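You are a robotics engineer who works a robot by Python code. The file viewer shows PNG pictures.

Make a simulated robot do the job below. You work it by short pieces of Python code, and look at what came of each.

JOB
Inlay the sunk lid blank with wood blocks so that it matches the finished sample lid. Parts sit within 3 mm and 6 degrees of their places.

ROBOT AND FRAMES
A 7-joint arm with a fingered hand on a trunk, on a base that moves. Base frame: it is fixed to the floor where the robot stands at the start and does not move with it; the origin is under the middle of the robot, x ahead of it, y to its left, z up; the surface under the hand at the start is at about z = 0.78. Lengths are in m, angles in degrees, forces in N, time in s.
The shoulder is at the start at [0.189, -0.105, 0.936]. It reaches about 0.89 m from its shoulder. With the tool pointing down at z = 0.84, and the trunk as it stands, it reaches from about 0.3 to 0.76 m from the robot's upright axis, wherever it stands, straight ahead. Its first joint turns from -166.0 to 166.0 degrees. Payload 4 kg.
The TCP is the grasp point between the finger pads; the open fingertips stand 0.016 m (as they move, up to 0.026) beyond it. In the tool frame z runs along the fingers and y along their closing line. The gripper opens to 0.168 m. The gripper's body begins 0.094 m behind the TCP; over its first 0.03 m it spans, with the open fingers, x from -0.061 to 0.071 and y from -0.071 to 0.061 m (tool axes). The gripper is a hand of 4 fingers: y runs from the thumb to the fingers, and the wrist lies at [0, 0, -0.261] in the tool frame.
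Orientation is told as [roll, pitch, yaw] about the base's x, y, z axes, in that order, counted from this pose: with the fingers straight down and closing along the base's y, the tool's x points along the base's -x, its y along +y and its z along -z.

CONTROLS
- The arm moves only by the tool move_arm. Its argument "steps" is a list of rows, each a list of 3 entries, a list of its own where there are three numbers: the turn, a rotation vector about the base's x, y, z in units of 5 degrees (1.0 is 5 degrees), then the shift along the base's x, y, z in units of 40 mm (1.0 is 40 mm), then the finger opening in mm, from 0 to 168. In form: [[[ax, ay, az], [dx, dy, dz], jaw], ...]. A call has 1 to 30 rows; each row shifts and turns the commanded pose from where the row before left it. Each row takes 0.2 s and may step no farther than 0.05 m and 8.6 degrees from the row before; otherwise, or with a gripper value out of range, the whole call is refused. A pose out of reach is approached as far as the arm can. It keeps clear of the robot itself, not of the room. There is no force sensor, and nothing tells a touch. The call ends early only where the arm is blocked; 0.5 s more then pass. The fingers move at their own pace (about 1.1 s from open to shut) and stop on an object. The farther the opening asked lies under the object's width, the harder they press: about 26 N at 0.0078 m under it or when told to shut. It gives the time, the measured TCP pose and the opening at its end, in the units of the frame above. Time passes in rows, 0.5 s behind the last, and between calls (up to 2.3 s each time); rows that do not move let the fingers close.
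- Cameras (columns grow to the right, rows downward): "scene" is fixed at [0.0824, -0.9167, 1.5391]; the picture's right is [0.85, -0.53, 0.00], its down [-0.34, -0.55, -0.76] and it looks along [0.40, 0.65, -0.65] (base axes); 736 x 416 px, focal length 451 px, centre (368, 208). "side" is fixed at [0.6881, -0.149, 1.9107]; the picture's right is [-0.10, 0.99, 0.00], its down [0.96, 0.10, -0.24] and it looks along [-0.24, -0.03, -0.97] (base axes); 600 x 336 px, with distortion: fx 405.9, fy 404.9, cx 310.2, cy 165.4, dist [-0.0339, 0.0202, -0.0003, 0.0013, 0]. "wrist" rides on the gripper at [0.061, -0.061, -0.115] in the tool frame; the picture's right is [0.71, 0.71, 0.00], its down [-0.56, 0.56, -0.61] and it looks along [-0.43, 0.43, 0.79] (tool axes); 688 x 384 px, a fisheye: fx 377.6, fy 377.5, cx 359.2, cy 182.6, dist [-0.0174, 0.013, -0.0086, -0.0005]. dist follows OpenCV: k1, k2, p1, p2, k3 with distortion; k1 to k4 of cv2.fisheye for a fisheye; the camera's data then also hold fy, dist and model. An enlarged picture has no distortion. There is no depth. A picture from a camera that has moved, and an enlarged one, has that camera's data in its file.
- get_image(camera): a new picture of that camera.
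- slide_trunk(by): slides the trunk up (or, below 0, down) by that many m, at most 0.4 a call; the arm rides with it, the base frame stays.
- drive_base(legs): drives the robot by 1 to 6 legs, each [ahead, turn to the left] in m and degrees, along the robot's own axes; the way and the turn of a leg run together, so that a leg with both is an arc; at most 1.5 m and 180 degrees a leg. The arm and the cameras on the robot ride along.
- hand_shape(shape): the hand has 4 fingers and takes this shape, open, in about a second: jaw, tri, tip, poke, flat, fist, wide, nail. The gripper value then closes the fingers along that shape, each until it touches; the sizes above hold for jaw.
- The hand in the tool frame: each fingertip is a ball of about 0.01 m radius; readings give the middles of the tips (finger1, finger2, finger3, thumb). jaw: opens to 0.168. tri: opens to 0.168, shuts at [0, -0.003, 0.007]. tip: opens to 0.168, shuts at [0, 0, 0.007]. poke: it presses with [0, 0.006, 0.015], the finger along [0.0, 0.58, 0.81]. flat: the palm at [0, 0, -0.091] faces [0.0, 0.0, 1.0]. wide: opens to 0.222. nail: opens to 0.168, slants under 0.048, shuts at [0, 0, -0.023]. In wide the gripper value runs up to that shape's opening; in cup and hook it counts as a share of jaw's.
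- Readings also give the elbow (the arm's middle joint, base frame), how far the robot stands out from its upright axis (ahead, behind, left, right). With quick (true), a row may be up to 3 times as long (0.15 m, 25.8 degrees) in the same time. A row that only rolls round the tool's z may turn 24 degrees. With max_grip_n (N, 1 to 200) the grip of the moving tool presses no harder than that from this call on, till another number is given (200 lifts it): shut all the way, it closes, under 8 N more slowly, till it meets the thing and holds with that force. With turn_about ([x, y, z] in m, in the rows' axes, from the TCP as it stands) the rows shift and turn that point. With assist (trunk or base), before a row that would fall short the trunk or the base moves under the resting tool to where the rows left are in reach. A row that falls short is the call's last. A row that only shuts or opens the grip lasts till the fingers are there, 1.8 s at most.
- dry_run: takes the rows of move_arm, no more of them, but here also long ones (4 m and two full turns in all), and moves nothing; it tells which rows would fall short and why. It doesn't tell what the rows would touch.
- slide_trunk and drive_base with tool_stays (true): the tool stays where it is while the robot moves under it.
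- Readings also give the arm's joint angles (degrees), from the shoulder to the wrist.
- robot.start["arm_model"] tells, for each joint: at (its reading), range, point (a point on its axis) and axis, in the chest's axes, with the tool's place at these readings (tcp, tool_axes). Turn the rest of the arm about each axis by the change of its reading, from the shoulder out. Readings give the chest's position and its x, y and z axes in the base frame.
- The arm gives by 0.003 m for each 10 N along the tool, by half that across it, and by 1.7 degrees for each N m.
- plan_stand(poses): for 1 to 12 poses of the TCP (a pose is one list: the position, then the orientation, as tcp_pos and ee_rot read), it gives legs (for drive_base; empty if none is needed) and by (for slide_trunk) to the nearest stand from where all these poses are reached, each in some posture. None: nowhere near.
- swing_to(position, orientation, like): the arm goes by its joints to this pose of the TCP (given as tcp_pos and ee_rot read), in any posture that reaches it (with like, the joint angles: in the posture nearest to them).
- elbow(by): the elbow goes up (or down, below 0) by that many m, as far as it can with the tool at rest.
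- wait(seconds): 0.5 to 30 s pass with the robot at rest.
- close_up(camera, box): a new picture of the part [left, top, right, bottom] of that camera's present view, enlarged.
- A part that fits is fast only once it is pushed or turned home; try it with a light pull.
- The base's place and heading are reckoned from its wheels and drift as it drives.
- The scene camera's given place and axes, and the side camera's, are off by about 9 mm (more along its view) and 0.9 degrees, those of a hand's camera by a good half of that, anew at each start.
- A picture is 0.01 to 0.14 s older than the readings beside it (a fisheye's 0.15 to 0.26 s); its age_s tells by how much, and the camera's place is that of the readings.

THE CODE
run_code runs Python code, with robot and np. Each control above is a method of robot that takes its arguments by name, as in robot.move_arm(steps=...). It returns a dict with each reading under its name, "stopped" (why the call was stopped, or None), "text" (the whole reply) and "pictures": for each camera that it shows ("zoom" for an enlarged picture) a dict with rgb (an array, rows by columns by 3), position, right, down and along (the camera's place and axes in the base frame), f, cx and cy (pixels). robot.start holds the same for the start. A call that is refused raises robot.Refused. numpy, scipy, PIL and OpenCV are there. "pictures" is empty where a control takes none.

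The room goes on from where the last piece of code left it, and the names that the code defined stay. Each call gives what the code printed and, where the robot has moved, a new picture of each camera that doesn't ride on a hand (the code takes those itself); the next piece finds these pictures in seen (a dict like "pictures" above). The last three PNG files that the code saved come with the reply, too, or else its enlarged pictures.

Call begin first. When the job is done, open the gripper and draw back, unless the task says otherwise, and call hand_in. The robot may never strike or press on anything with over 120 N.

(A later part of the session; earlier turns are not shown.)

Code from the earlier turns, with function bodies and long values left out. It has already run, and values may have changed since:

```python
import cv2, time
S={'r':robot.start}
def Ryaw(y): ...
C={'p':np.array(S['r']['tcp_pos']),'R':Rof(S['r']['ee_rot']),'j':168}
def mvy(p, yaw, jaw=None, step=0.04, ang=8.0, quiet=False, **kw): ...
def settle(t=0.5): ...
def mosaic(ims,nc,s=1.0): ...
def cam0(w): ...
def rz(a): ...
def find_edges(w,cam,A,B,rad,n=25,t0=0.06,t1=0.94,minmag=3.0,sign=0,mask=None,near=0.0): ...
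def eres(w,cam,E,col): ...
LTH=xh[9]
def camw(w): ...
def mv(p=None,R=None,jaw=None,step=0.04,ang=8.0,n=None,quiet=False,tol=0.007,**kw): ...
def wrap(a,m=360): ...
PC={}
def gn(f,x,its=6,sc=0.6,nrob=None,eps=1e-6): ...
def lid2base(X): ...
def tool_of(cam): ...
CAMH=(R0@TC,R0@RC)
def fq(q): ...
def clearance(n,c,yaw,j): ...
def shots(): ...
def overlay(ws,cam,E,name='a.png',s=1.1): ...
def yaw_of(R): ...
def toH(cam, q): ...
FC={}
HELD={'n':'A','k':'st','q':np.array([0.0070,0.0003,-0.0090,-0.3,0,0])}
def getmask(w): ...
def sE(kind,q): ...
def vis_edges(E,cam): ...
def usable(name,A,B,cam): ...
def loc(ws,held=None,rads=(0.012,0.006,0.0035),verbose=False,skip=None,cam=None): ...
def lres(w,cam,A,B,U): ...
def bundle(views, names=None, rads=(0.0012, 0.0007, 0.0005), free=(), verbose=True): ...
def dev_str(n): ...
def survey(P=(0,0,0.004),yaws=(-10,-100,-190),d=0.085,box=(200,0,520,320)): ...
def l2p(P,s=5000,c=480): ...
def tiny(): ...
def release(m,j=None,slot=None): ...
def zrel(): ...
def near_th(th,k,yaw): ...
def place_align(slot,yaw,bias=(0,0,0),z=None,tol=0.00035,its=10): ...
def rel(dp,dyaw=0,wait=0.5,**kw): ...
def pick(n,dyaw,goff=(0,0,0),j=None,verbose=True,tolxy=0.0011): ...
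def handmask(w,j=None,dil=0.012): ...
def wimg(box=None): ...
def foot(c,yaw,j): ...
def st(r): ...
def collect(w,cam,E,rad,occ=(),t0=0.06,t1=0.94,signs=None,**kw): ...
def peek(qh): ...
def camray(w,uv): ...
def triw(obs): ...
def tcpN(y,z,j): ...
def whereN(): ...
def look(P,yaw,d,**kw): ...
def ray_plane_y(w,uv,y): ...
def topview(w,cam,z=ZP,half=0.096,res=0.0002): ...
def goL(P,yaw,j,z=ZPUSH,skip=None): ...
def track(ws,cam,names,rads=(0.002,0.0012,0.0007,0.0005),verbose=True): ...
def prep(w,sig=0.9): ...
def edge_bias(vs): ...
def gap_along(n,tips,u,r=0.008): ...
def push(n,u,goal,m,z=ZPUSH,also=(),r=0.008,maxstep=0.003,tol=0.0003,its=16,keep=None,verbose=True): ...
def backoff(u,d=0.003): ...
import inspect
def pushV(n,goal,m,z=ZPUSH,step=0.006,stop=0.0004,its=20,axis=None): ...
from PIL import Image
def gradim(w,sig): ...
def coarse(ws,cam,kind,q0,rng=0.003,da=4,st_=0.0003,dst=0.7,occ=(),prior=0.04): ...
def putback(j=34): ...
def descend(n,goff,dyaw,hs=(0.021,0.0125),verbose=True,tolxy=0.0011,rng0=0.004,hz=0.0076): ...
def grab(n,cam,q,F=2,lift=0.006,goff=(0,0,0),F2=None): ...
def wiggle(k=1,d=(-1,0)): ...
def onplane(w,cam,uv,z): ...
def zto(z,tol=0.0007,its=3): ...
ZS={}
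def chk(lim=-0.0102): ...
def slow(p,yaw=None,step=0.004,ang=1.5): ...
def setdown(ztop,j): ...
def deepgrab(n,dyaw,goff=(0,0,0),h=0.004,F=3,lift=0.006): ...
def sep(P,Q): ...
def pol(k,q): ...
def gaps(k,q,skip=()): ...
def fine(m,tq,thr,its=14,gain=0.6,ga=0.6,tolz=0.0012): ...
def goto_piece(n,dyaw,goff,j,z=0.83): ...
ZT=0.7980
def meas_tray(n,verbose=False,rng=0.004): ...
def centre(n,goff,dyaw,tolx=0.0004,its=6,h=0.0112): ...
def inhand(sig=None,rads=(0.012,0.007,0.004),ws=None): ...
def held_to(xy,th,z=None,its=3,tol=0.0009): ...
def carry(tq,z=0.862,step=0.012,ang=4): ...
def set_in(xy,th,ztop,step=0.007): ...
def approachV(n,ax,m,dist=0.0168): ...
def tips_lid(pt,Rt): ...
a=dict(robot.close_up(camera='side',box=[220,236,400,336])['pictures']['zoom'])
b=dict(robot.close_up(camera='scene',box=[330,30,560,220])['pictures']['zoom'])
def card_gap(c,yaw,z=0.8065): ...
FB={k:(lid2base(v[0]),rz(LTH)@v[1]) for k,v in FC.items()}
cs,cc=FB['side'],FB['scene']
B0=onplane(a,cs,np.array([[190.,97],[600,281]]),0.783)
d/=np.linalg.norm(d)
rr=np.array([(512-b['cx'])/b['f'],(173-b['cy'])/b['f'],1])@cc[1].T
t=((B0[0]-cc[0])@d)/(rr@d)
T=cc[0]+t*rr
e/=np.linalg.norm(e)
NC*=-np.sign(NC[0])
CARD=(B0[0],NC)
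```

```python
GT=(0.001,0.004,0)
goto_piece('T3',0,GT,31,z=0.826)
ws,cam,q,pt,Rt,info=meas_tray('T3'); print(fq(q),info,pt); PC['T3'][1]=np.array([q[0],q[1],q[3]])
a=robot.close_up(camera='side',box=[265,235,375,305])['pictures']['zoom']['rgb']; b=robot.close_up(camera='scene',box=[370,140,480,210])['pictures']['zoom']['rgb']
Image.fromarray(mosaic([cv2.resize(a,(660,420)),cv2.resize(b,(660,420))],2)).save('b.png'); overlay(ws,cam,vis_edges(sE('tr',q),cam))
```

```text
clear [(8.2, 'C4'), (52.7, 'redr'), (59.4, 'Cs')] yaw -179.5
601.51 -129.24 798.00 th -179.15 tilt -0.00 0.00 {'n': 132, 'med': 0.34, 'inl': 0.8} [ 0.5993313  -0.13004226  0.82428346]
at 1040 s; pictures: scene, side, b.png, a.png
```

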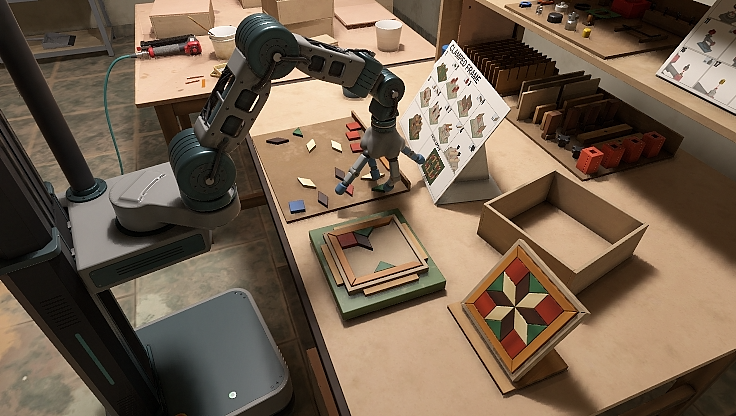

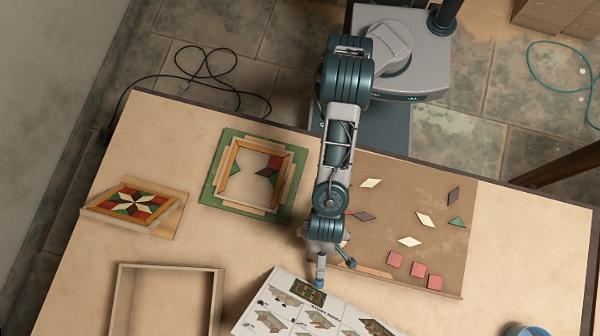

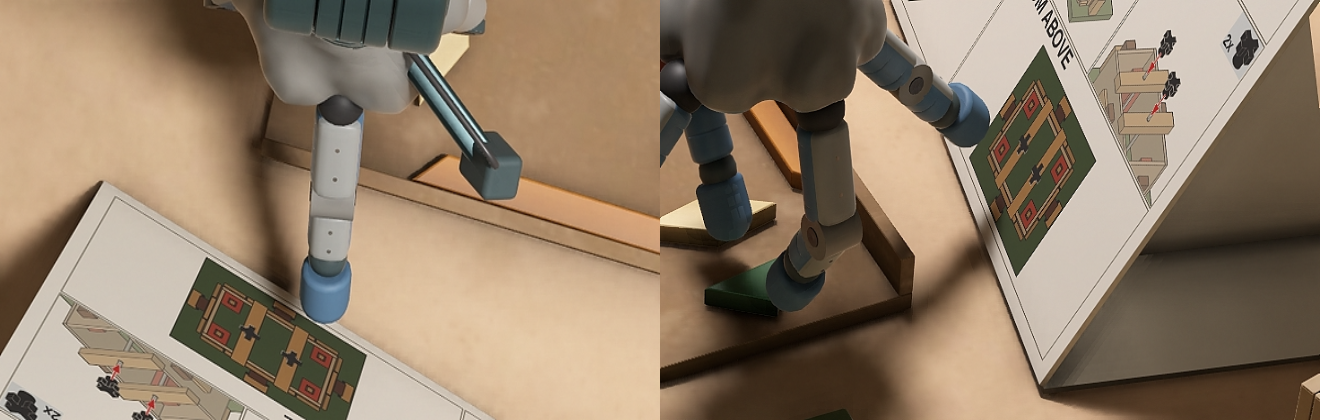

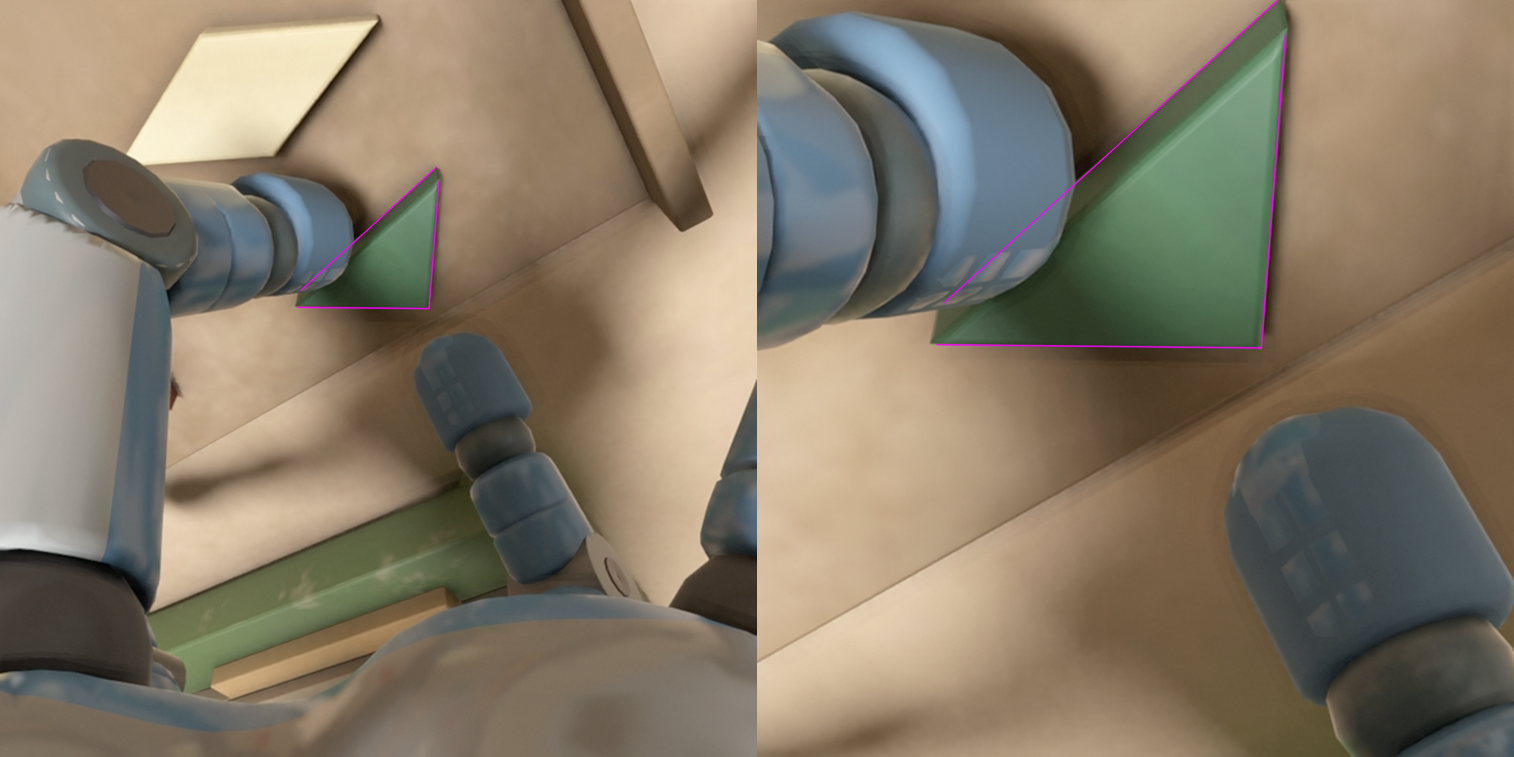

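```python
def tri_shallow(n,dyaw=0):
    ws,cam,q=descend(n,GT,dyaw,tolxy=0.0008,hz=0.0100,hs=(0.019,0.012))
    ws,cam,q=centre(n,GT,dyaw,h=0.0083,tolx=0.0005)
    HELD.clear(); HELD.update(n=n,k='tr',q=toH(cam,q)); HELD['q'][2]=min(HELD['q'][2],-0.0087); print(fq(HELD['q']),st(S['r']))
    r=mv(jaw=0,n=1,quiet=True,max_grip_n=1); settle(1.0); ws=chk()
    rel([0,0,0.003],step=0.00033); ws=chk()
    ws=slow(C['p']+[0,0,0.005],step=0.0015); overlay(ws,CAMH,vis_edges(sE('tr',HELD['q']),CAMH))
def descend(n,goff,dyaw,hs=(0.021,0.0125),verbose=True,tolxy=0.0011,rng0=0.004,hz=0.0076):
    goff=np.array(goff,float); first=[True]
    def one():
        old=PC[n][1].copy()
        ws,cam,q,pt,Rt,info=meas_tray(n,rng=rng0 if first[0] else 0.0018); first[0]=False
        PC[n][1]=np.array([q[0],q[1],q[3]]); e=rz(q[3]).T@(pt-q[:3])
        if verbose: print(' tool in piece',((e-goff)*1000).round(2),round(wrap(yaw_of(Rt)-q[3]-dyaw,180),2),'z %.4f'%pt[2],'jump',((PC[n][1]-old)*[1000,1000,1]).round(1),info['n'],info['inl'])
        if info['n']<12 or info['inl']<0.5: overlay(ws,cam,vis_edges(sE(PC[n][0],q),cam)); raise RuntimeError('poor fit')
        return ws,cam,q,pt,Rt,e
    def go(h,g=1.0):
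        tgt=q[:3]+rz(q[3])@goff+[0,0,h]; rel((tgt-pt)*[g,g,1],wrap(q[3]+dyaw-yaw_of(Rt)),step=0.006)
    ws,cam,q,pt,Rt,e=one()
    for h in hs:
        go(h,0.7); ws,cam,q,pt,Rt,e=one()
        for i in range(2):
            if np.abs((e-goff)[:2]).max()>tolxy: go(h,0.6); ws,cam,q,pt,Rt,e=one()
    go(hz,0.5); ws,cam,q,pt,Rt,e=one()
    if hz<0.009 and e[2]>0.0091: rel([0,0,-(e[2]-0.0080)],step=0.002); ws,cam,q,pt,Rt,e=one()
    return ws,cam,q
tri_shallow('T3')
```

```text
tool in piece [ 1.21 -3.24 26.28] 0.42 z 0.8243 jump [ 0. -0. -0.] 133 0.8
 tool in piece [-0.56 -1.13 20.56] -0.25 z 0.8186 jump [ 0.6 -0.4  0.1] 126 0.8
 tool in piece [-0.4  -1.02 18.23] -0.2 z 0.8162 jump [-0.4 -0.1 -0. ] 125 0.82
 tool in piece [-0.33  0.27 18.89] 0.18 z 0.8169 jump [-0.1  1.1  0.1] 126 0.8
 tool in piece [-0.16  0.58 11.66] 0.45 z 0.8097 jump [ 0.9 -1.6 -0.2] 128 0.8
 tool in piece [-0.47  0.45 10.48] -0.21 z 0.8085 jump [-0.5  1.5  0.1] 134 0.8
 tool in piece [-0.46  0.45 10.48] 0.21 {'n': 134, 'med': 0.44, 'inl': 0.8}
 tool in piece [-0.2   0.68  8.17] -0.12 {'n': 135, 'med': 0.3, 'inl': 0.84}
-0.80 -4.66 -8.70 th -0.12 tilt 0.13 -0.08 t 1046.5 w 31.3 f2 25.6 7.0 th -24.3 6.5 f1 124.4 -13.7 f3 -123.6 -12.9 z 0.8062
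   t 1048.6 w 25.5 f2 22.8 6.7 th -20.9 5.7 f1 122.6 -10.6 f3 -121.6 -9.6 z 0.8059 -0.54 -3.19 -8.70 th -0.05 tilt -0.01 -0.19 112 0.8
   t 1051.3 w 24.3 f2 20.8 6.6 th -20.9 5.7 f1 122.6 -10.6 f3 -122.1 -9.7 z 0.8085 -0.78 -5.22 -8.70 th -2.71 tilt 0.25 0.13 109 0.8
   t 1053.2 w 6.8 f2 13.4 7.8 th -12.9 7.6 f1 124.5 -12.7 f3 -124.0 -11.9 z 0.8148 0.56 -4.06 -8.70 th -1.05 tilt 0.01 0.02 50 0.8
at 1053 s; pictures: scene, side, a.png
```

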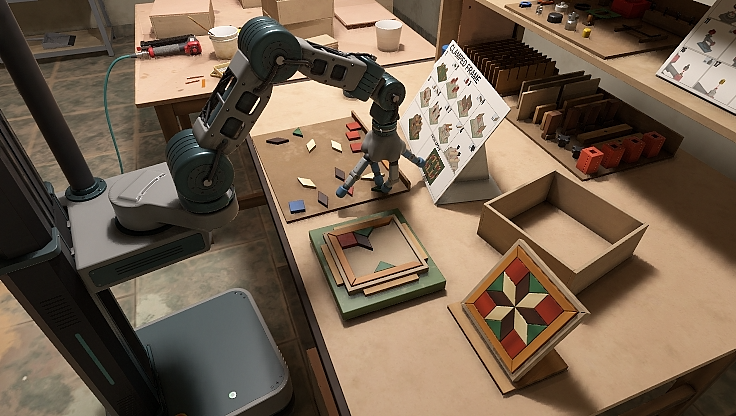

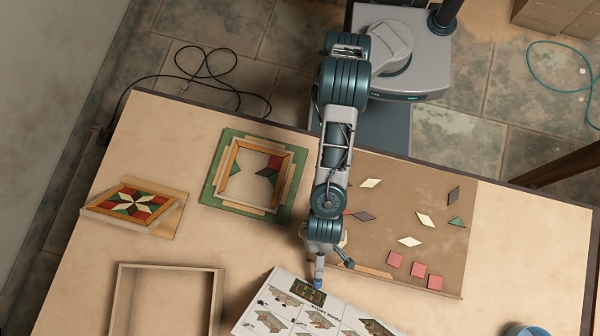

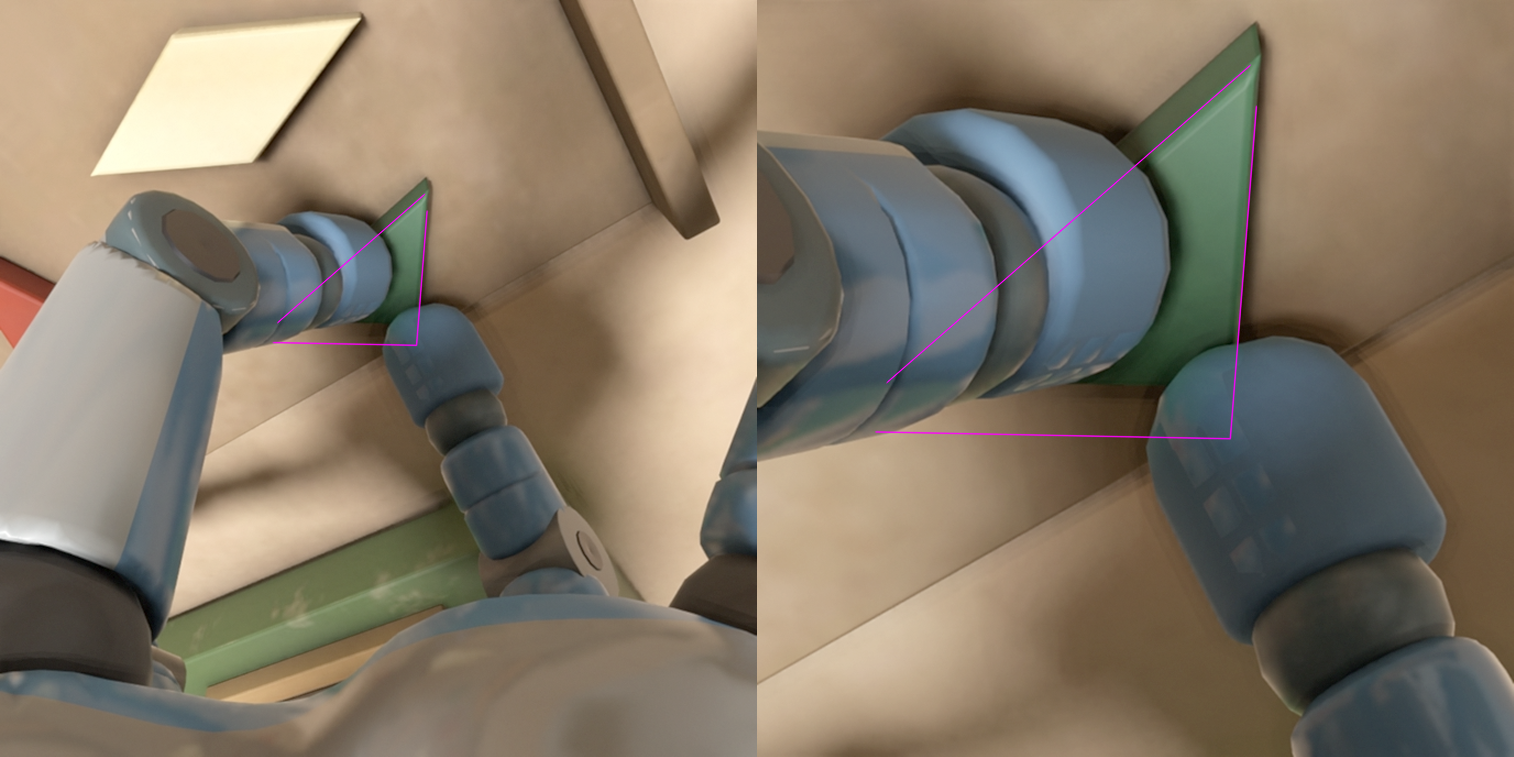

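```python
HELD.clear(); rel([0,0,0.004],step=0.002); mv(jaw=31,n=1,quiet=True); settle()
ws,cam,q,pt,Rt,info=meas_tray('T3'); print(fq(q),info,pt); PC['T3'][1]=np.array([q[0],q[1],q[3]])
A=np.array([0.54,-0.148,0.789]);B=np.array([0.65,-0.164,0.789]); e=find_edges(ws[0],cam,A,B,14,n=30,near=0.5,minmag=1,mask=getmask(ws[0])); X=onplane(ws[0],cam,e[1],0.789); print(X[::4])
overlay(ws,cam,vis_edges(sE('tr',q),cam)+[('x',A,B)])
```

```text
600.51 -130.30 798.00 th -178.75 tilt -0.00 0.00 {'n': 124, 'med': 0.36, 'inl': 0.8} [ 0.60106795 -0.13399778  0.81886451]
[[ 0.54740102 -0.14725505  0.789     ]
 [ 0.56068234 -0.1491764   0.789     ]
 [ 0.57397255 -0.15107181  0.789     ]
 [ 0.58731837 -0.15279013  0.789     ]
 [ 0.59855855 -0.16176548  0.789     ]
 [ 0.61376521 -0.15699964  0.789     ]
 [ 0.62702867 -0.15901871  0.789     ]
 [ 0.64030402 -0.16100992  0.789     ]]
at 1056 s; pictures: scene, side, a.png
```

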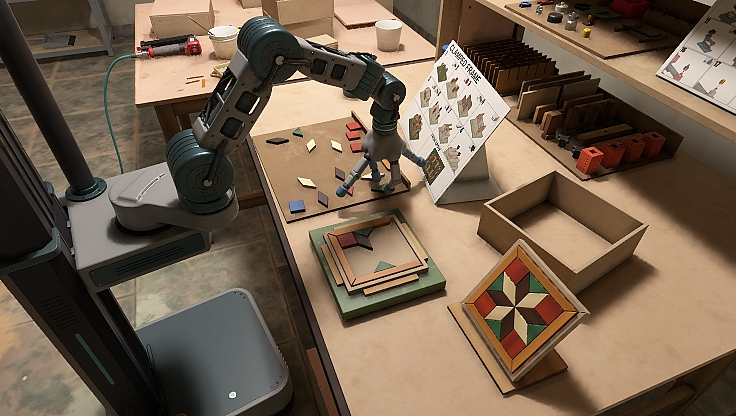

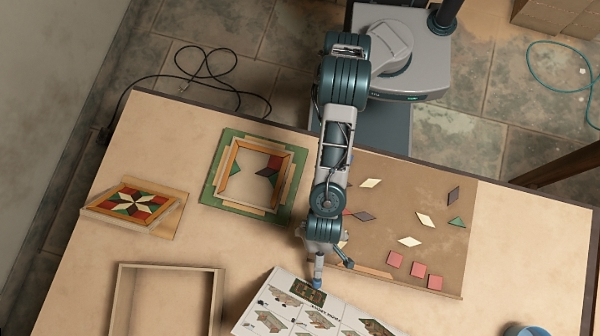

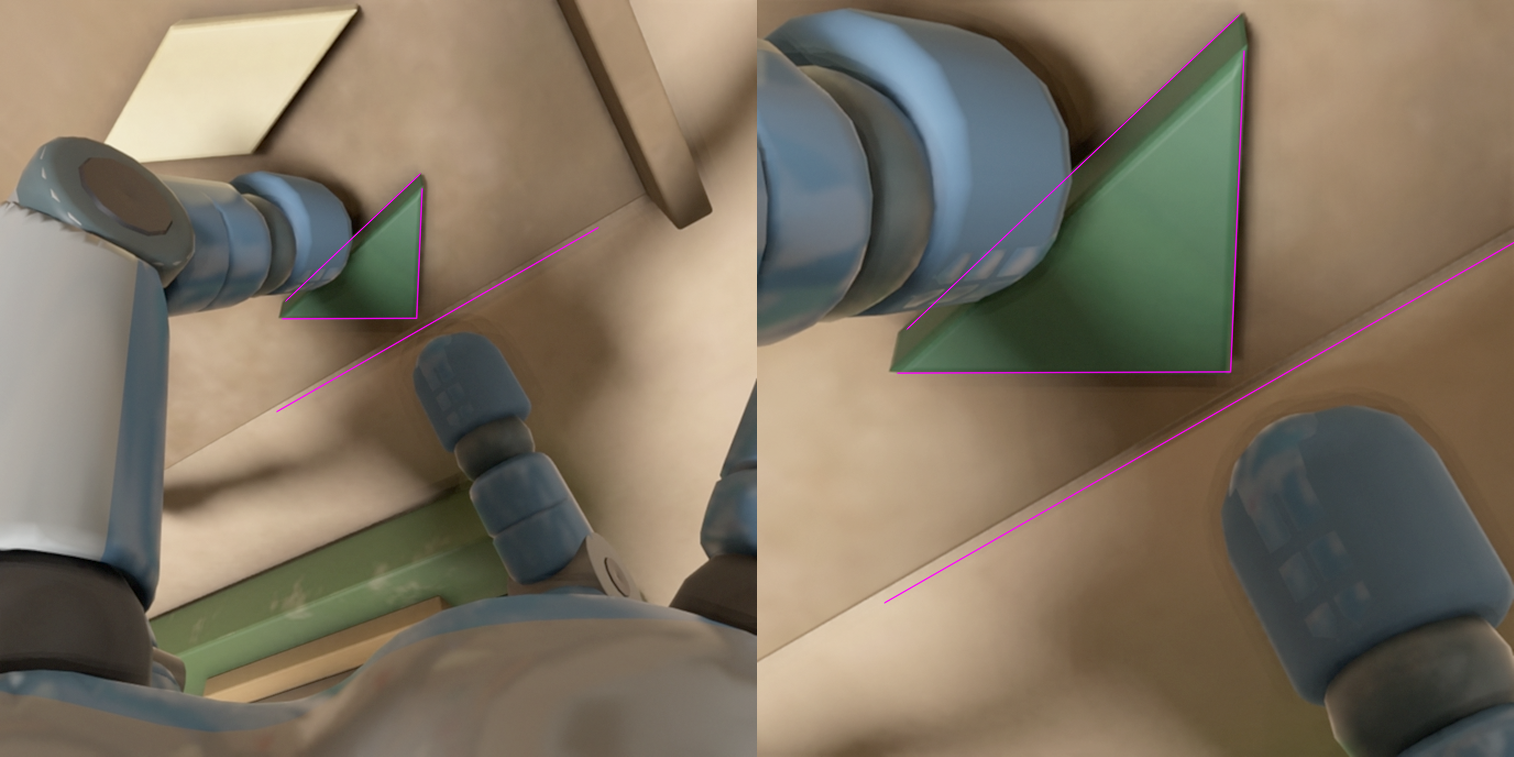

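```python
def chk(lim=-0.0102):
    ws,qh,info=inhand(); HELD['q']=qh; print('  ',st(S['r']),fq(qh),info['n'],info['inl'])
    wmin={'tr':0.018,'rh':0.017,'sq':0.028,'st':0.006}[HELD['k']]
    if info['inl']<0.55 or info['n']<15 or qh[2]<lim or S['r']['gripper_width']<wmin: overlay(ws,CAMH,vis_edges(sE(HELD['k'],qh),CAMH)); raise RuntimeError('hold doubtful')
    return ws
n='T3'
ws,cam,q=descend(n,GT,0,tolxy=0.0008,hz=0.0100,hs=(0.012,),rng0=0.0018)
ws,cam,q=centre(n,GT,0,h=0.0086,tolx=0.0005)
HELD.clear(); HELD.update(n=n,k='tr',q=toH(cam,q)); HELD['q'][2]=min(HELD['q'][2],-0.0087); print(fq(HELD['q']),st(S['r']))
r=mv(jaw=0,n=1,quiet=True,max_grip_n=1.5); settle(1.0); ws=chk()
rel([-0.002,0.006,0.0005],step=0.001); ws=chk()
rel([0,0,0.003],step=0.0005); ws=chk()
ws=slow(C['p']+[0,0,0.005],step=0.0015); overlay(ws,CAMH,vis_edges(sE('tr',HELD['q']),CAMH))
```

```text
tool in piece [-1.46 -0.3  20.86] -0.57 z 0.8189 jump [ 0. -0. -0.] 124 0.8
 tool in piece [-0.54 -0.85 11.69] 0.25 z 0.8097 jump [ 0.1 -0.6 -0.3] 129 0.84
 tool in piece [-1.28 -0.14 11.29] -0.14 z 0.8093 jump [-0.9  0.3 -0.1] 128 0.87
 tool in piece [-0.07 -0.06 12.71] -0.36 z 0.8107 jump [ 0.9 -0.   0.2] 125 0.85
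 tool in piece [-0.03  0.07 10.22] 0.34 z 0.8082 jump [ 0.3 -0.  -0.3] 128 0.85
 tool in piece [-0.02  0.07 10.22] -0.34 {'n': 128, 'med': 0.3, 'inl': 0.84}
 tool in piece [-0.14 -0.06  9.39] -0.29 {'n': 130, 'med': 0.37, 'inl': 0.84}
 tool in piece [ 0.56 -0.66  9.51] -0.17 {'n': 130, 'med': 0.4, 'inl': 0.8}
 tool in piece [ 0.63 -0.5   8.25] -0.42 {'n': 131, 'med': 0.31, 'inl': 0.89}
 tool in piece [ 0.51 -0.46  8.87] -0.46 {'n': 133, 'med': 0.32, 'inl': 0.9}
 tool in piece [-0.38 -0.6   8.93] -0.02 {'n': 133, 'med': 0.49, 'inl': 0.8}
-0.63 -3.38 -8.94 th -0.02 tilt 0.14 0.07 t 1064.8 w 31.4 f2 23.5 5.9 th -24.9 6.8 f1 123.4 -12.9 f3 -124.8 -12.9 z 0.8072
   t 1066.8 w 23.8 f2 20.8 6.8 th -21.0 6.9 f1 118.0 -8.3 f3 -118.8 -8.2 z 0.8066 -0.20 -3.87 -8.93 th -0.74 tilt 0.04 -0.10 106 0.85
   t 1068.8 w 24.2 f2 22.0 5.6 th -19.2 6.1 f1 118.0 -8.3 f3 -118.8 -8.2 z 0.8069 -0.09 -2.60 -8.93 th -0.67 tilt 0.02 -0.14 105 0.8
   t 1070.9 w 19.7 f2 17.8 6.7 th -16.7 6.1 f1 122.5 -11.3 f3 -121.5 -11.0 z 0.8093 0.86 -3.15 -8.93 th -8.92 tilt 0.04 0.01 49 0.8
   t 1072.8 w 2.2 f2 12.9 7.3 th -10.7 7.3 f1 121.7 -10.5 f3 -123.0 -11.4 z 0.8147 0.72 -4.60 -8.93 th -16.19 tilt 0.01 0.00 49 0.8
Traceback (most recent call last):
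  File "code127", line 13, in <module>
    ws=slow(C['p']+[0,0,0.005],step=0.0015); overlay(ws,CAMH,vis_edges(sE('tr',HELD['q']),CAMH))
  File "code104", line 6, in slow
    mvy(p,C['yaw'] if yaw is None else yaw,step=step,ang=ang,quiet=True); settle(); return chk()
                                                                                           ~~~^^
  File "code127", line 4, in chk
    if info['inl']<0.55 or info['n']<15 or qh[2]<lim or S['r']['gripper_width']<wmin: overlay(ws,CAMH,vis_edges(sE(HELD['k'],qh),CAMH)); raise RuntimeError('hold doubtful')
                                                                                                                                         ^^^^^^^^^^^^^^^^^^^^^^^^^^^^^^^^^^^
RuntimeError: hold doubtful
at 1073 s; pictures: scene, side, a.png
```

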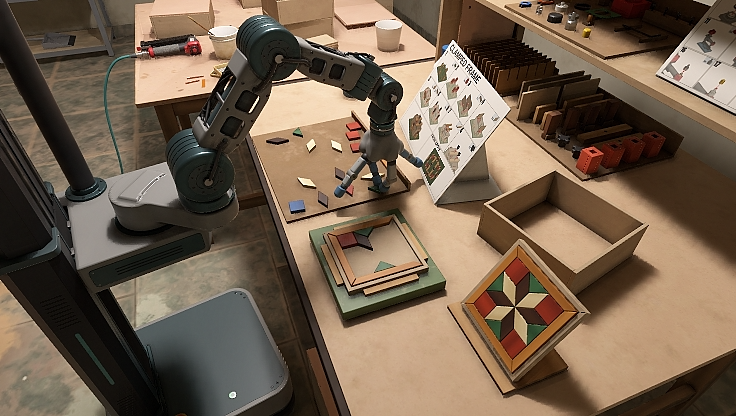

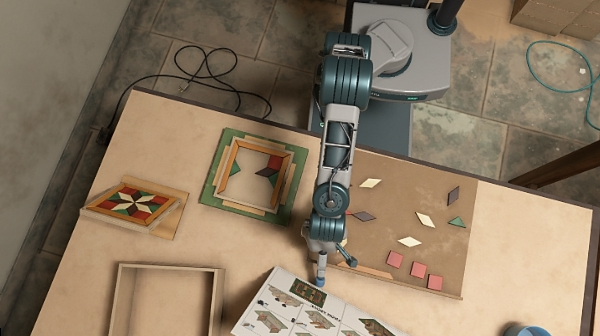

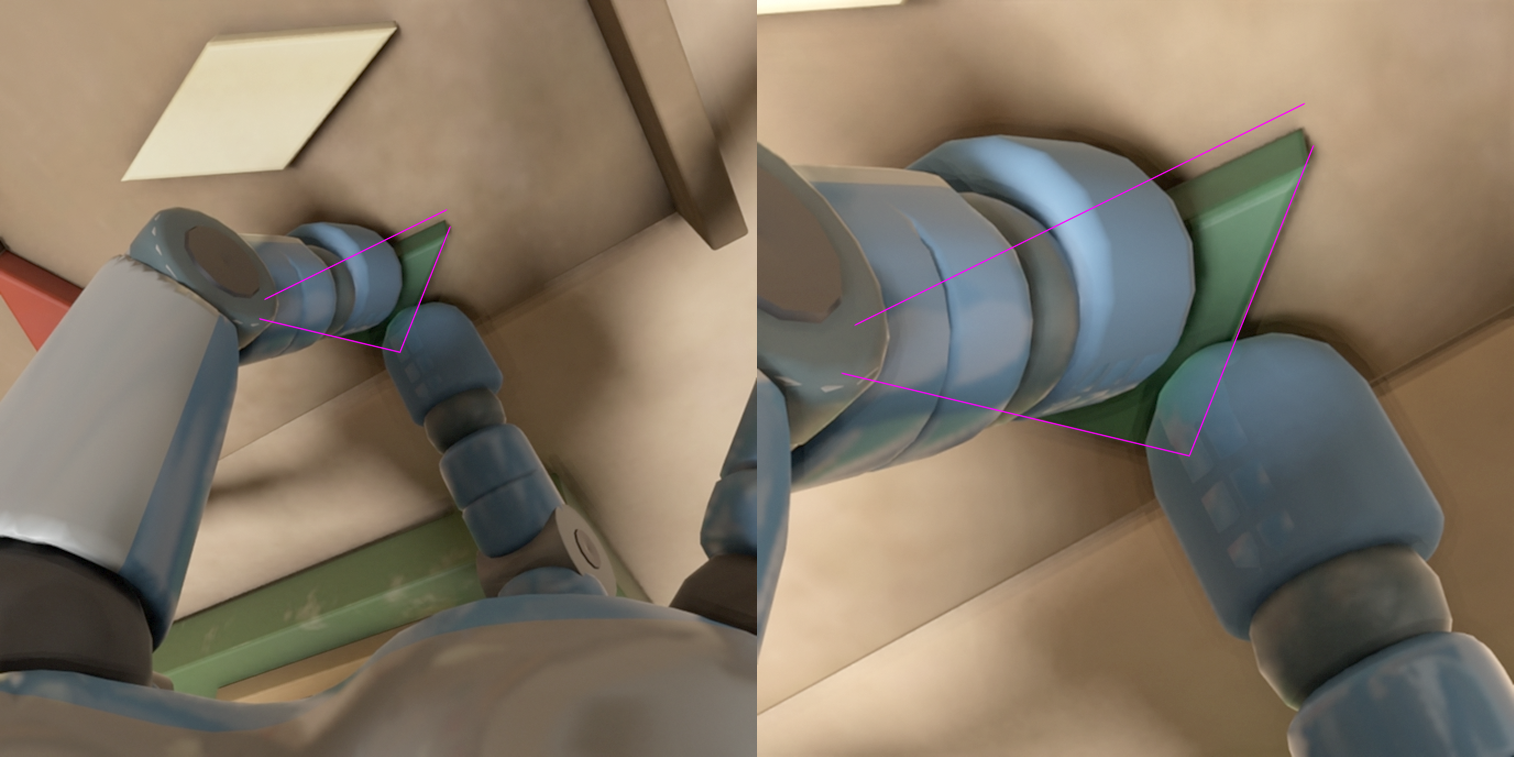

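```python
HELD.clear(); rel([0,0,0.004],step=0.002); mv(jaw=40,n=1,quiet=True); settle()
ws=shots(); cam=camw(ws[0]); p=PC['T3'][1]
q,sc=coarse(ws,cam,'tr',[p[0]-0.002,p[1]+0.003,ZT,p[2]-18,0,0],rng=0.006,da=8,st_=0.0006,dst=1.3); PC['T3'][1]=np.array([q[0],q[1],q[3]])
ws,cam,q,pt,Rt,info=meas_tray('T3',rng=0.0018); print(fq(q),info,pt); PC['T3'][1]=np.array([q[0],q[1],q[3]])
p=PC['C4'][1]; q4,sc=coarse(ws[:1],cam,'rh',[p[0],p[1],ZT,p[2],0,0]); print(fq(q4),p)
overlay(ws,cam,vis_edges(sE('tr',q)+sE('rh',q4),cam))
c=q[:2]+(rz(q[3])@GT)[:2]; print(card_gap(c,q[3]),clearance('T3',c,q[3],31))
```

```text
592.19 -133.72 798.00 th -199.26 tilt -0.00 0.00 {'n': 111, 'med': 0.37, 'inl': 0.8} [ 0.59792063 -0.1291068   0.81794477]
606.31 -75.89 798.00 th -17.35 tilt 0.00 0.00 [  0.60630634  -0.07649209 -16.84633464]
[12, 223, 16, 210, 62, 216, 98] [(np.float64(12.4), 'C4'), (np.float64(52.7), 'redr'), (np.float64(63.3), 'Cs')]
at 1076 s; pictures: scene, side, a.png
```

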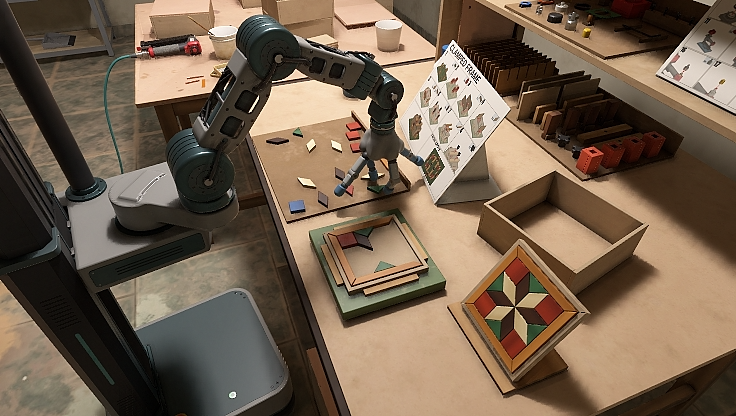

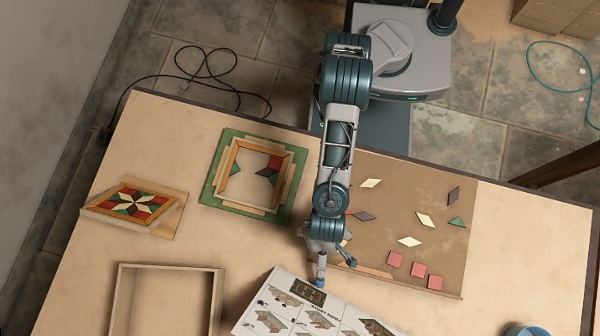

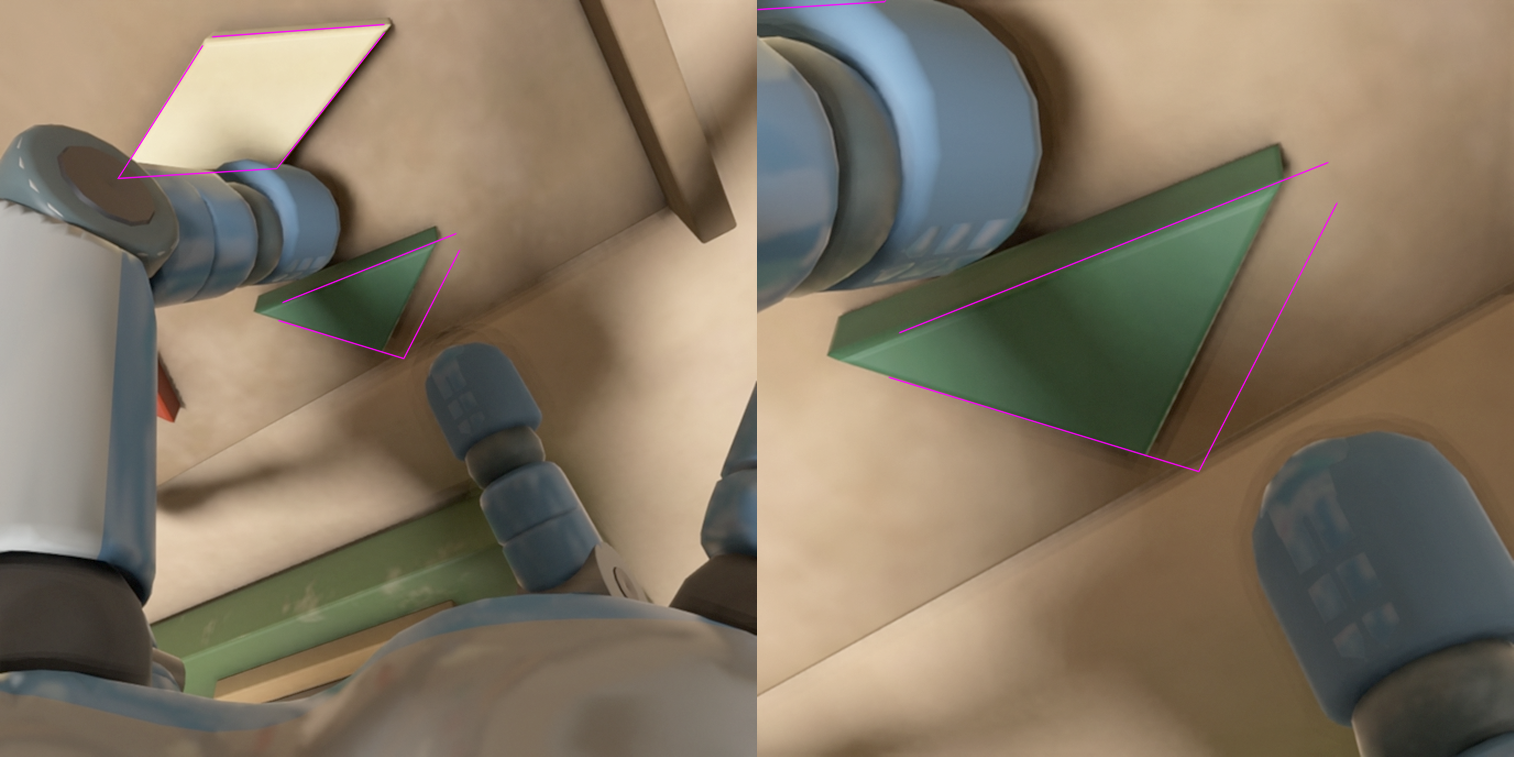

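```python
def fits(ws,cam,kind,q0,sig,rads=(0.012,0.007,0.004),qp=None):
    q0=np.array(q0,float); qp=q0 if qp is None else np.array(qp,float); sig=np.array(sig,float); x=q0.copy()
    for rr in rads:
        E=sE(kind,x); cols=[collect(w,cam,E,max(2.5,rr*w['f']),mask=getmask(w),t0=0.06,t1=0.94,minmag=1.5) for w in ws]; n=sum(len(e[1]) for c in cols for e in c)
        f=lambda x:np.concatenate([eres(w,cam,sE(kind,x),c)*min(1,1000/w['f']) for w,c in zip(ws,cols)]+[(x-qp)/sig*0.5])
        x,r,H=gn(f,x,its=4,sc=rr*800/4,nrob=n)
    mg=np.concatenate([e[4] for c in cols for e in c]) if n else np.zeros(1)
    return x,dict(n=n,med=round(float(np.median(abs(r[:n]))),2) if n else 9,inl=round(float(np.mean(abs(r[:n])<(1.6 if kind=='tr' else 0.8))),2) if n else 0,mag=round(float(np.percentile(mg,20)),1))
def inhand(sig=None,rads=(0.012,0.007,0.004),ws=None):
    ws=ws or shots(); k=HELD['k']; qp=HELD['q'].copy()
    if k=='tr': qp[4:]=0; qh,info=fits(ws,CAMH,k,HELD['q'],(.002,.002,.00001,3,.002,.002),rads=rads,qp=qp)
    else: qh,info=fits(ws,CAMH,k,HELD['q'],sig or (.002,.002,.001,2,.01,.01),rads=rads)
    return ws,qh,info
def meas_tray(n,verbose=False,rng=0.004):
    ws=shots(); cam=camw(ws[0]); k,p=PC[n]; z=ZS.get(n,ZT)
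    q,sc=coarse(ws,cam,k,[p[0],p[1],z,p[2],0,0],rng=rng,da=(3.5 if rng>0.002 else 1.4) if k!='st' else 1.5,dst=0.7 if k!='st' else 0.25,prior=0.04 if rng>0.002 else 0.1)
    q,info=fits(ws,cam,k,q,[.003,.003,.0005 if k in('st','sq') else 1e-5,2,1e-4,1e-4],rads=(0.005,0.004),qp=[q[0],q[1],z,q[3],0,0])
    pt,Rt=tool_of(cam); return ws,cam,q,pt,Rt,info
PC['C4'][1]=np.array([0.6063,-0.0762,-17.1])
PC['T3'][1]=np.array([0.589,-0.1305,-199.3])
ws,cam,q,pt,Rt,info=meas_tray('T3'); print(fq(q),info,pt); PC['T3'][1]=np.array([q[0],q[1],q[3]])
overlay(ws,cam,vis_edges(sE('tr',q),cam))
GT=(0.0019,0.004,0); c=q[:2]+(rz(q[3])@GT)[:2]; print(card_gap(c,q[3]),clearance('T3',c,q[3],31))
```

```text
589.53 -128.11 798.00 th -199.52 tilt -0.00 0.00 {'n': 134, 'med': 0.2, 'inl': 0.96, 'mag': 5.6} [ 0.59792063 -0.1291068   0.81794477]
[16, 227, 21, 215, 67, 220, 103] [(np.float64(8.0), 'C4'), (np.float64(47.7), 'redr'), (np.float64(62.9), 'Cs')]
at 1076 s; pictures: a.png
```

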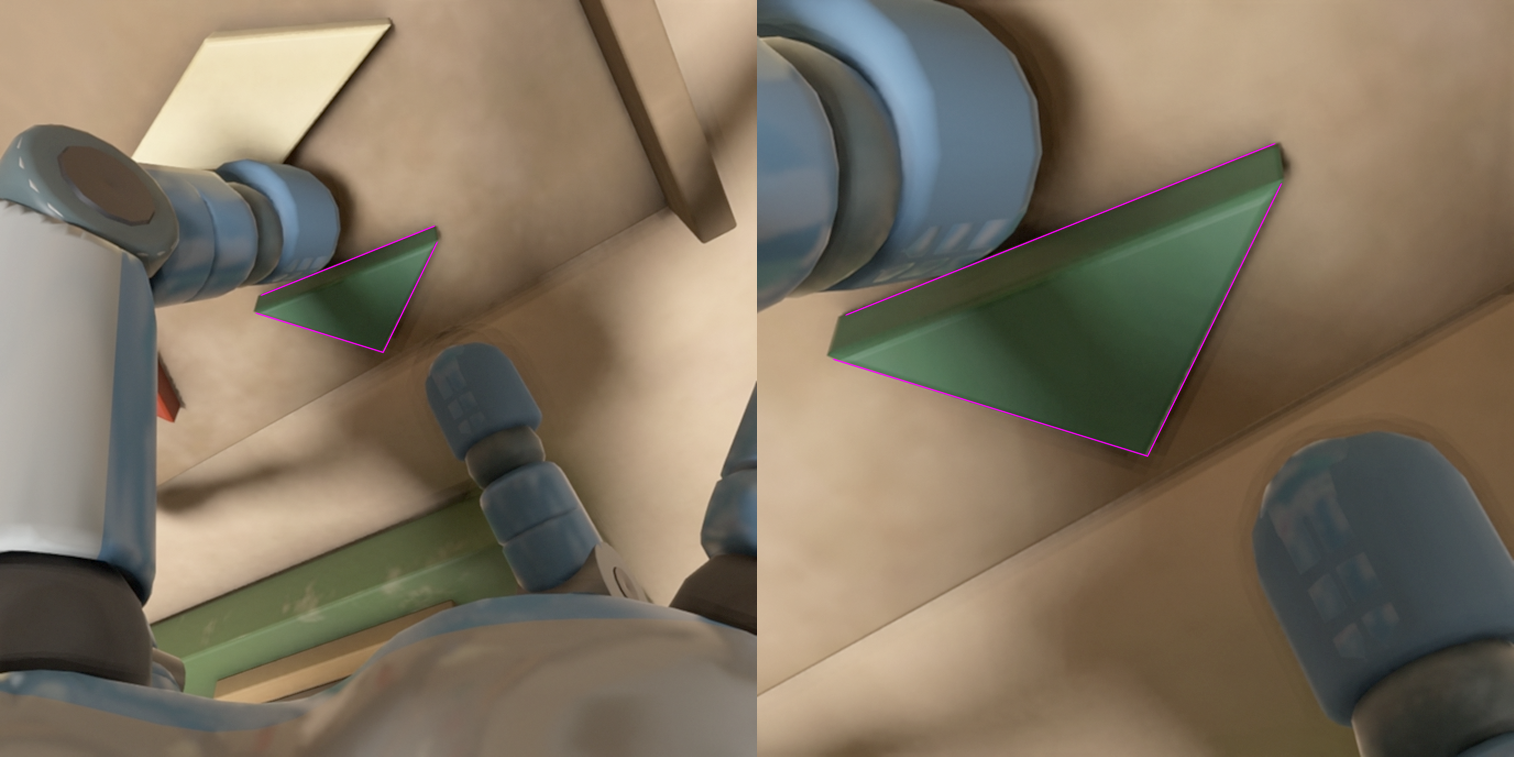

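```python
def tri_shallow(n,dyaw=0,F=1.1,hs=(0.019,0.012),rng0=0.004):
    ws,cam,q=descend(n,GT,dyaw,tolxy=0.0008,hz=0.0100,hs=hs,rng0=rng0)
    ws,cam,q=centre(n,GT,dyaw,h=0.0084,tolx=0.0004,its=8)
    HELD.clear(); HELD.update(n=n,k='tr',q=toH(cam,q)); HELD['q'][2]=min(HELD['q'][2],-0.0087); print(fq(HELD['q']),st(S['r']))
    r=mv(jaw=0,n=1,quiet=True,max_grip_n=F); settle(1.0); ws=chk()
    for i in range(3): rel([0,0,0.001],step=0.00025); ws=chk()
    ws=slow(C['p']+[0,0,0.005],step=0.0015); overlay(ws,CAMH,vis_edges(sE('tr',HELD['q']),CAMH))
mvy([c[0],c[1],C['p'][2]],-199.5,jaw=31,step=0.006,ang=4,quiet=True); settle()
tri_shallow('T3',hs=(0.012,))
```

```text
tool in piece [ 0.86 -4.62 19.89] 0.97 z 0.8179 jump [ 1.2  0.4 -0.2] 138 0.99
 tool in piece [-0.24 -1.69 13.81] -0.43 z 0.8118 jump [-1.8 -0.4  0.4] 134 0.9
 tool in piece [ 0.26 -0.15  9.61] -0.06 z 0.8076 jump [ 1.7  0.  -0.4] 134 1.0
 tool in piece [-0.02  0.1  11.11] -0.12 z 0.8091 jump [-0.9 -0.2  0.1] 128 0.99
 tool in piece [-0.02  0.1  11.11] 0.12 {'n': 128, 'med': 0.27, 'inl': 0.99, 'mag': 9.0}
 tool in piece [-0.24  0.01  8.75] 0.12 {'n': 134, 'med': 0.33, 'inl': 0.99, 'mag': 9.3}
-1.66 -3.98 -8.77 th 0.12 tilt 0.22 0.08 t 1082.3 w 30.8 f2 24.2 6.7 th -24.8 7.1 f1 125.2 -12.5 f3 -123.8 -13.1 z 0.8068
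   t 1084.3 w 23.3 f2 23.3 7.9 th -20.8 6.1 f1 120.8 -9.7 f3 -119.8 -9.9 z 0.8055 -1.60 -3.20 -8.76 th 0.56 tilt -0.04 -0.26 114 0.98
   t 1085.8 w 22.8 f2 23.3 7.9 th -20.8 6.1 f1 120.8 -9.7 f3 -122.2 -10.1 z 0.8068 -1.73 -3.19 -8.76 th 0.68 tilt -0.15 -0.27 115 0.96
   t 1087.1 w 22.3 f2 21.3 6.9 th -20.4 7.3 f1 120.8 -9.7 f3 -122.2 -10.1 z 0.8088 -1.70 -4.50 -8.76 th 0.30 tilt 0.19 0.09 110 1.0
   t 1088.7 w 22.3 f2 21.3 6.9 th -20.4 7.3 f1 120.8 -9.7 f3 -122.2 -10.1 z 0.8101 -1.70 -4.50 -8.76 th 0.29 tilt 0.19 0.09 110 1.0
   t 1090.2 w 22.3 f2 21.3 6.9 th -20.4 7.3 f1 120.8 -9.7 f3 -122.2 -10.1 z 0.8149 -1.71 -4.52 -8.76 th 0.25 tilt 0.17 0.06 110 0.99
at 1090 s; pictures: scene, side, a.png
```

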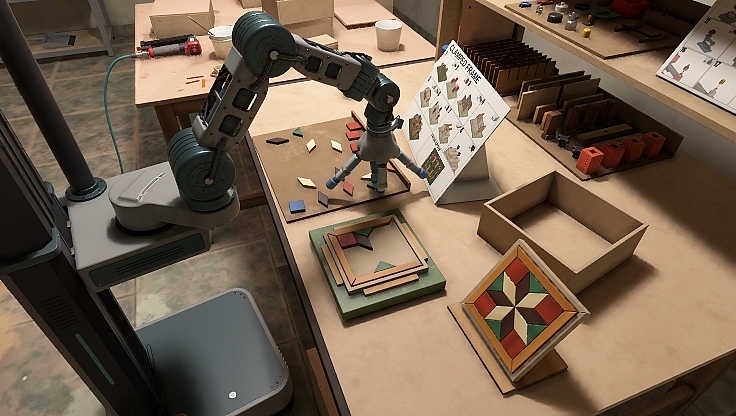

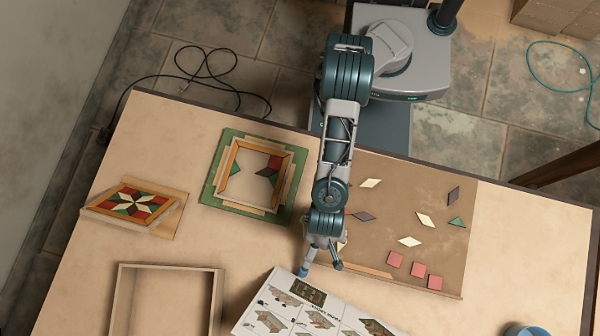

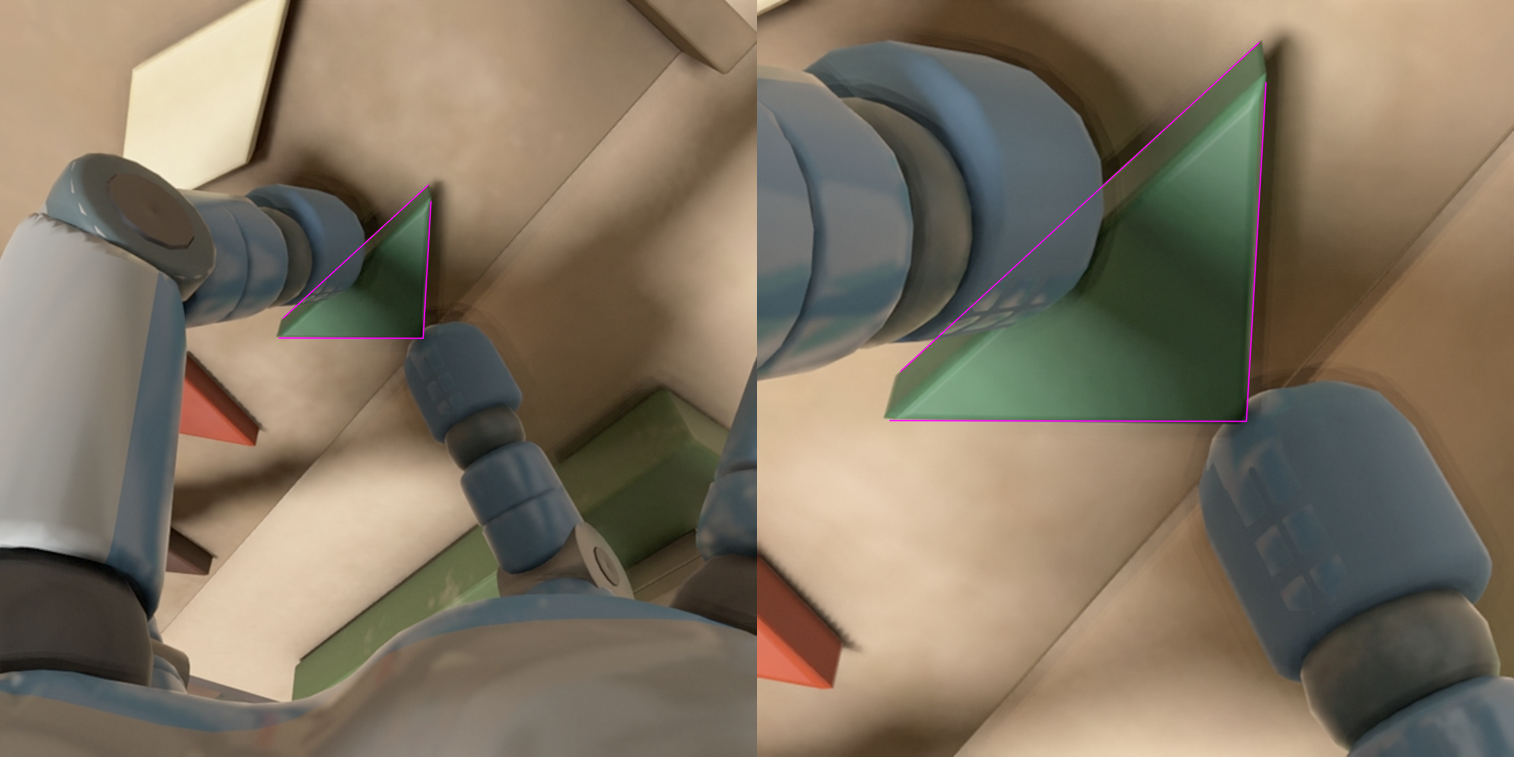

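```python
def tri_pedestal(n,xy,th):
    slow([C['p'][0],C['p'][1],0.8215],step=0.002)
    held_to(xy,th); setdown(ZT+0.009,31)
    ws,cam,q=centre(n,GT,0,h=0.0045,its=8,tolx=0.0005); overlay(ws,cam,vis_edges(sE('tr',q),cam),'b.png')
    HELD.clear(); HELD.update(n=n,k='tr',q=toH(cam,q)); print(fq(HELD['q']))
    if not -0.0065<HELD['q'][2]<-0.0025: raise RuntimeError('depth')
    r=mv(jaw=0,n=1,quiet=True,max_grip_n=1.1); settle(1.0); ws=chk()
    slow(C['p']+[0,0,0.006],step=0.0015); ws=slow([C['p'][0],C['p'][1],0.8225],step=0.002); overlay(ws,CAMH,vis_edges(sE('tr',HELD['q']),CAMH))
tri_pedestal('T3',(0.5903,-0.0706),185.4)
```

```text
t 1091.7 w 22.3 f2 21.3 6.9 th -20.4 7.3 f1 120.8 -9.7 f3 -122.2 -10.1 z 0.8207 -1.54 -4.63 -8.75 th -0.26 tilt 0.02 -0.13 111 0.99
  held 589.93 -126.66 812.53 th 160.07 tilt 0.18 0.15
   t 1096.0 w 22.1 f2 21.3 6.9 th -20.4 7.3 f1 120.8 -9.7 f3 -122.2 -10.1 z 0.8226 -1.72 -4.54 -8.75 th -0.09 tilt 0.09 -0.11 110 0.93
  held 587.84 -71.26 813.39 th -174.39 tilt -0.34 0.13
   t 1097.1 w 22.1 f2 21.3 6.9 th -20.4 7.3 f1 120.8 -9.7 f3 -122.2 -10.1 z 0.8217 -1.73 -4.54 -8.74 th -0.11 tilt 0.09 -0.11 110 0.93
  held 589.82 -70.00 812.79 th -174.44 tilt -0.35 0.12
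down 589.75 -70.78 807.97 th -174.18 tilt -0.37 0.15 t 1098.7 w 22.1 f2 21.3 6.9 th -20.4 7.3 f1 120.8 -9.7 f3 -122.2 -10.1 z 0.8176
 tool in piece [-0.47 -0.05  9.62] 0.68 {'n': 136, 'med': 0.44, 'inl': 0.89, 'mag': 5.1}
 tool in piece [-1.2  -0.17  7.28] -0.33 {'n': 138, 'med': 0.24, 'inl': 0.99, 'mag': 3.9}
 tool in piece [-1.07  0.05  4.15] -0.41 {'n': 142, 'med': 0.31, 'inl': 0.99, 'mag': 3.9}
 tool in piece [2.39 0.58 2.7 ] -0.02 {'n': 140, 'med': 0.4, 'inl': 0.87, 'mag': 5.1}
 tool in piece [-0.44 -1.33  5.1 ] 0.16 {'n': 150, 'med': 0.71, 'inl': 0.83, 'mag': 4.5}
 tool in piece [0.65 0.07 3.88] 0.18 {'n': 142, 'med': 0.55, 'inl': 0.82, 'mag': 4.5}
 tool in piece [-0.4   0.34  4.25] 0.41 {'n': 144, 'med': 0.66, 'inl': 0.81, 'mag': 4.5}
-1.47 -4.37 -4.23 th 0.41 tilt -0.21 0.08
   t 1109.6 w 23.1 f2 21.1 7.3 th -20.4 8.0 f1 121.3 -9.5 f3 -120.0 -10.2 z 0.8108 -1.64 -3.37 -4.22 th 0.92 tilt -0.08 -0.27 107 0.87
   t 1111.3 w 23.1 f2 21.1 7.3 th -20.4 8.0 f1 121.3 -9.5 f3 -120.0 -10.2 z 0.8177 -1.62 -3.36 -4.22 th 0.92 tilt -0.13 -0.36 107 0.93
   t 1112.8 w 23.1 f2 21.1 7.3 th -20.4 8.0 f1 121.3 -9.5 f3 -120.0 -10.2 z 0.8218 -1.64 -3.36 -4.22 th 1.12 tilt -0.06 -0.27 105 0.91
at 1113 s; pictures: scene, side, b.png, a.png
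```

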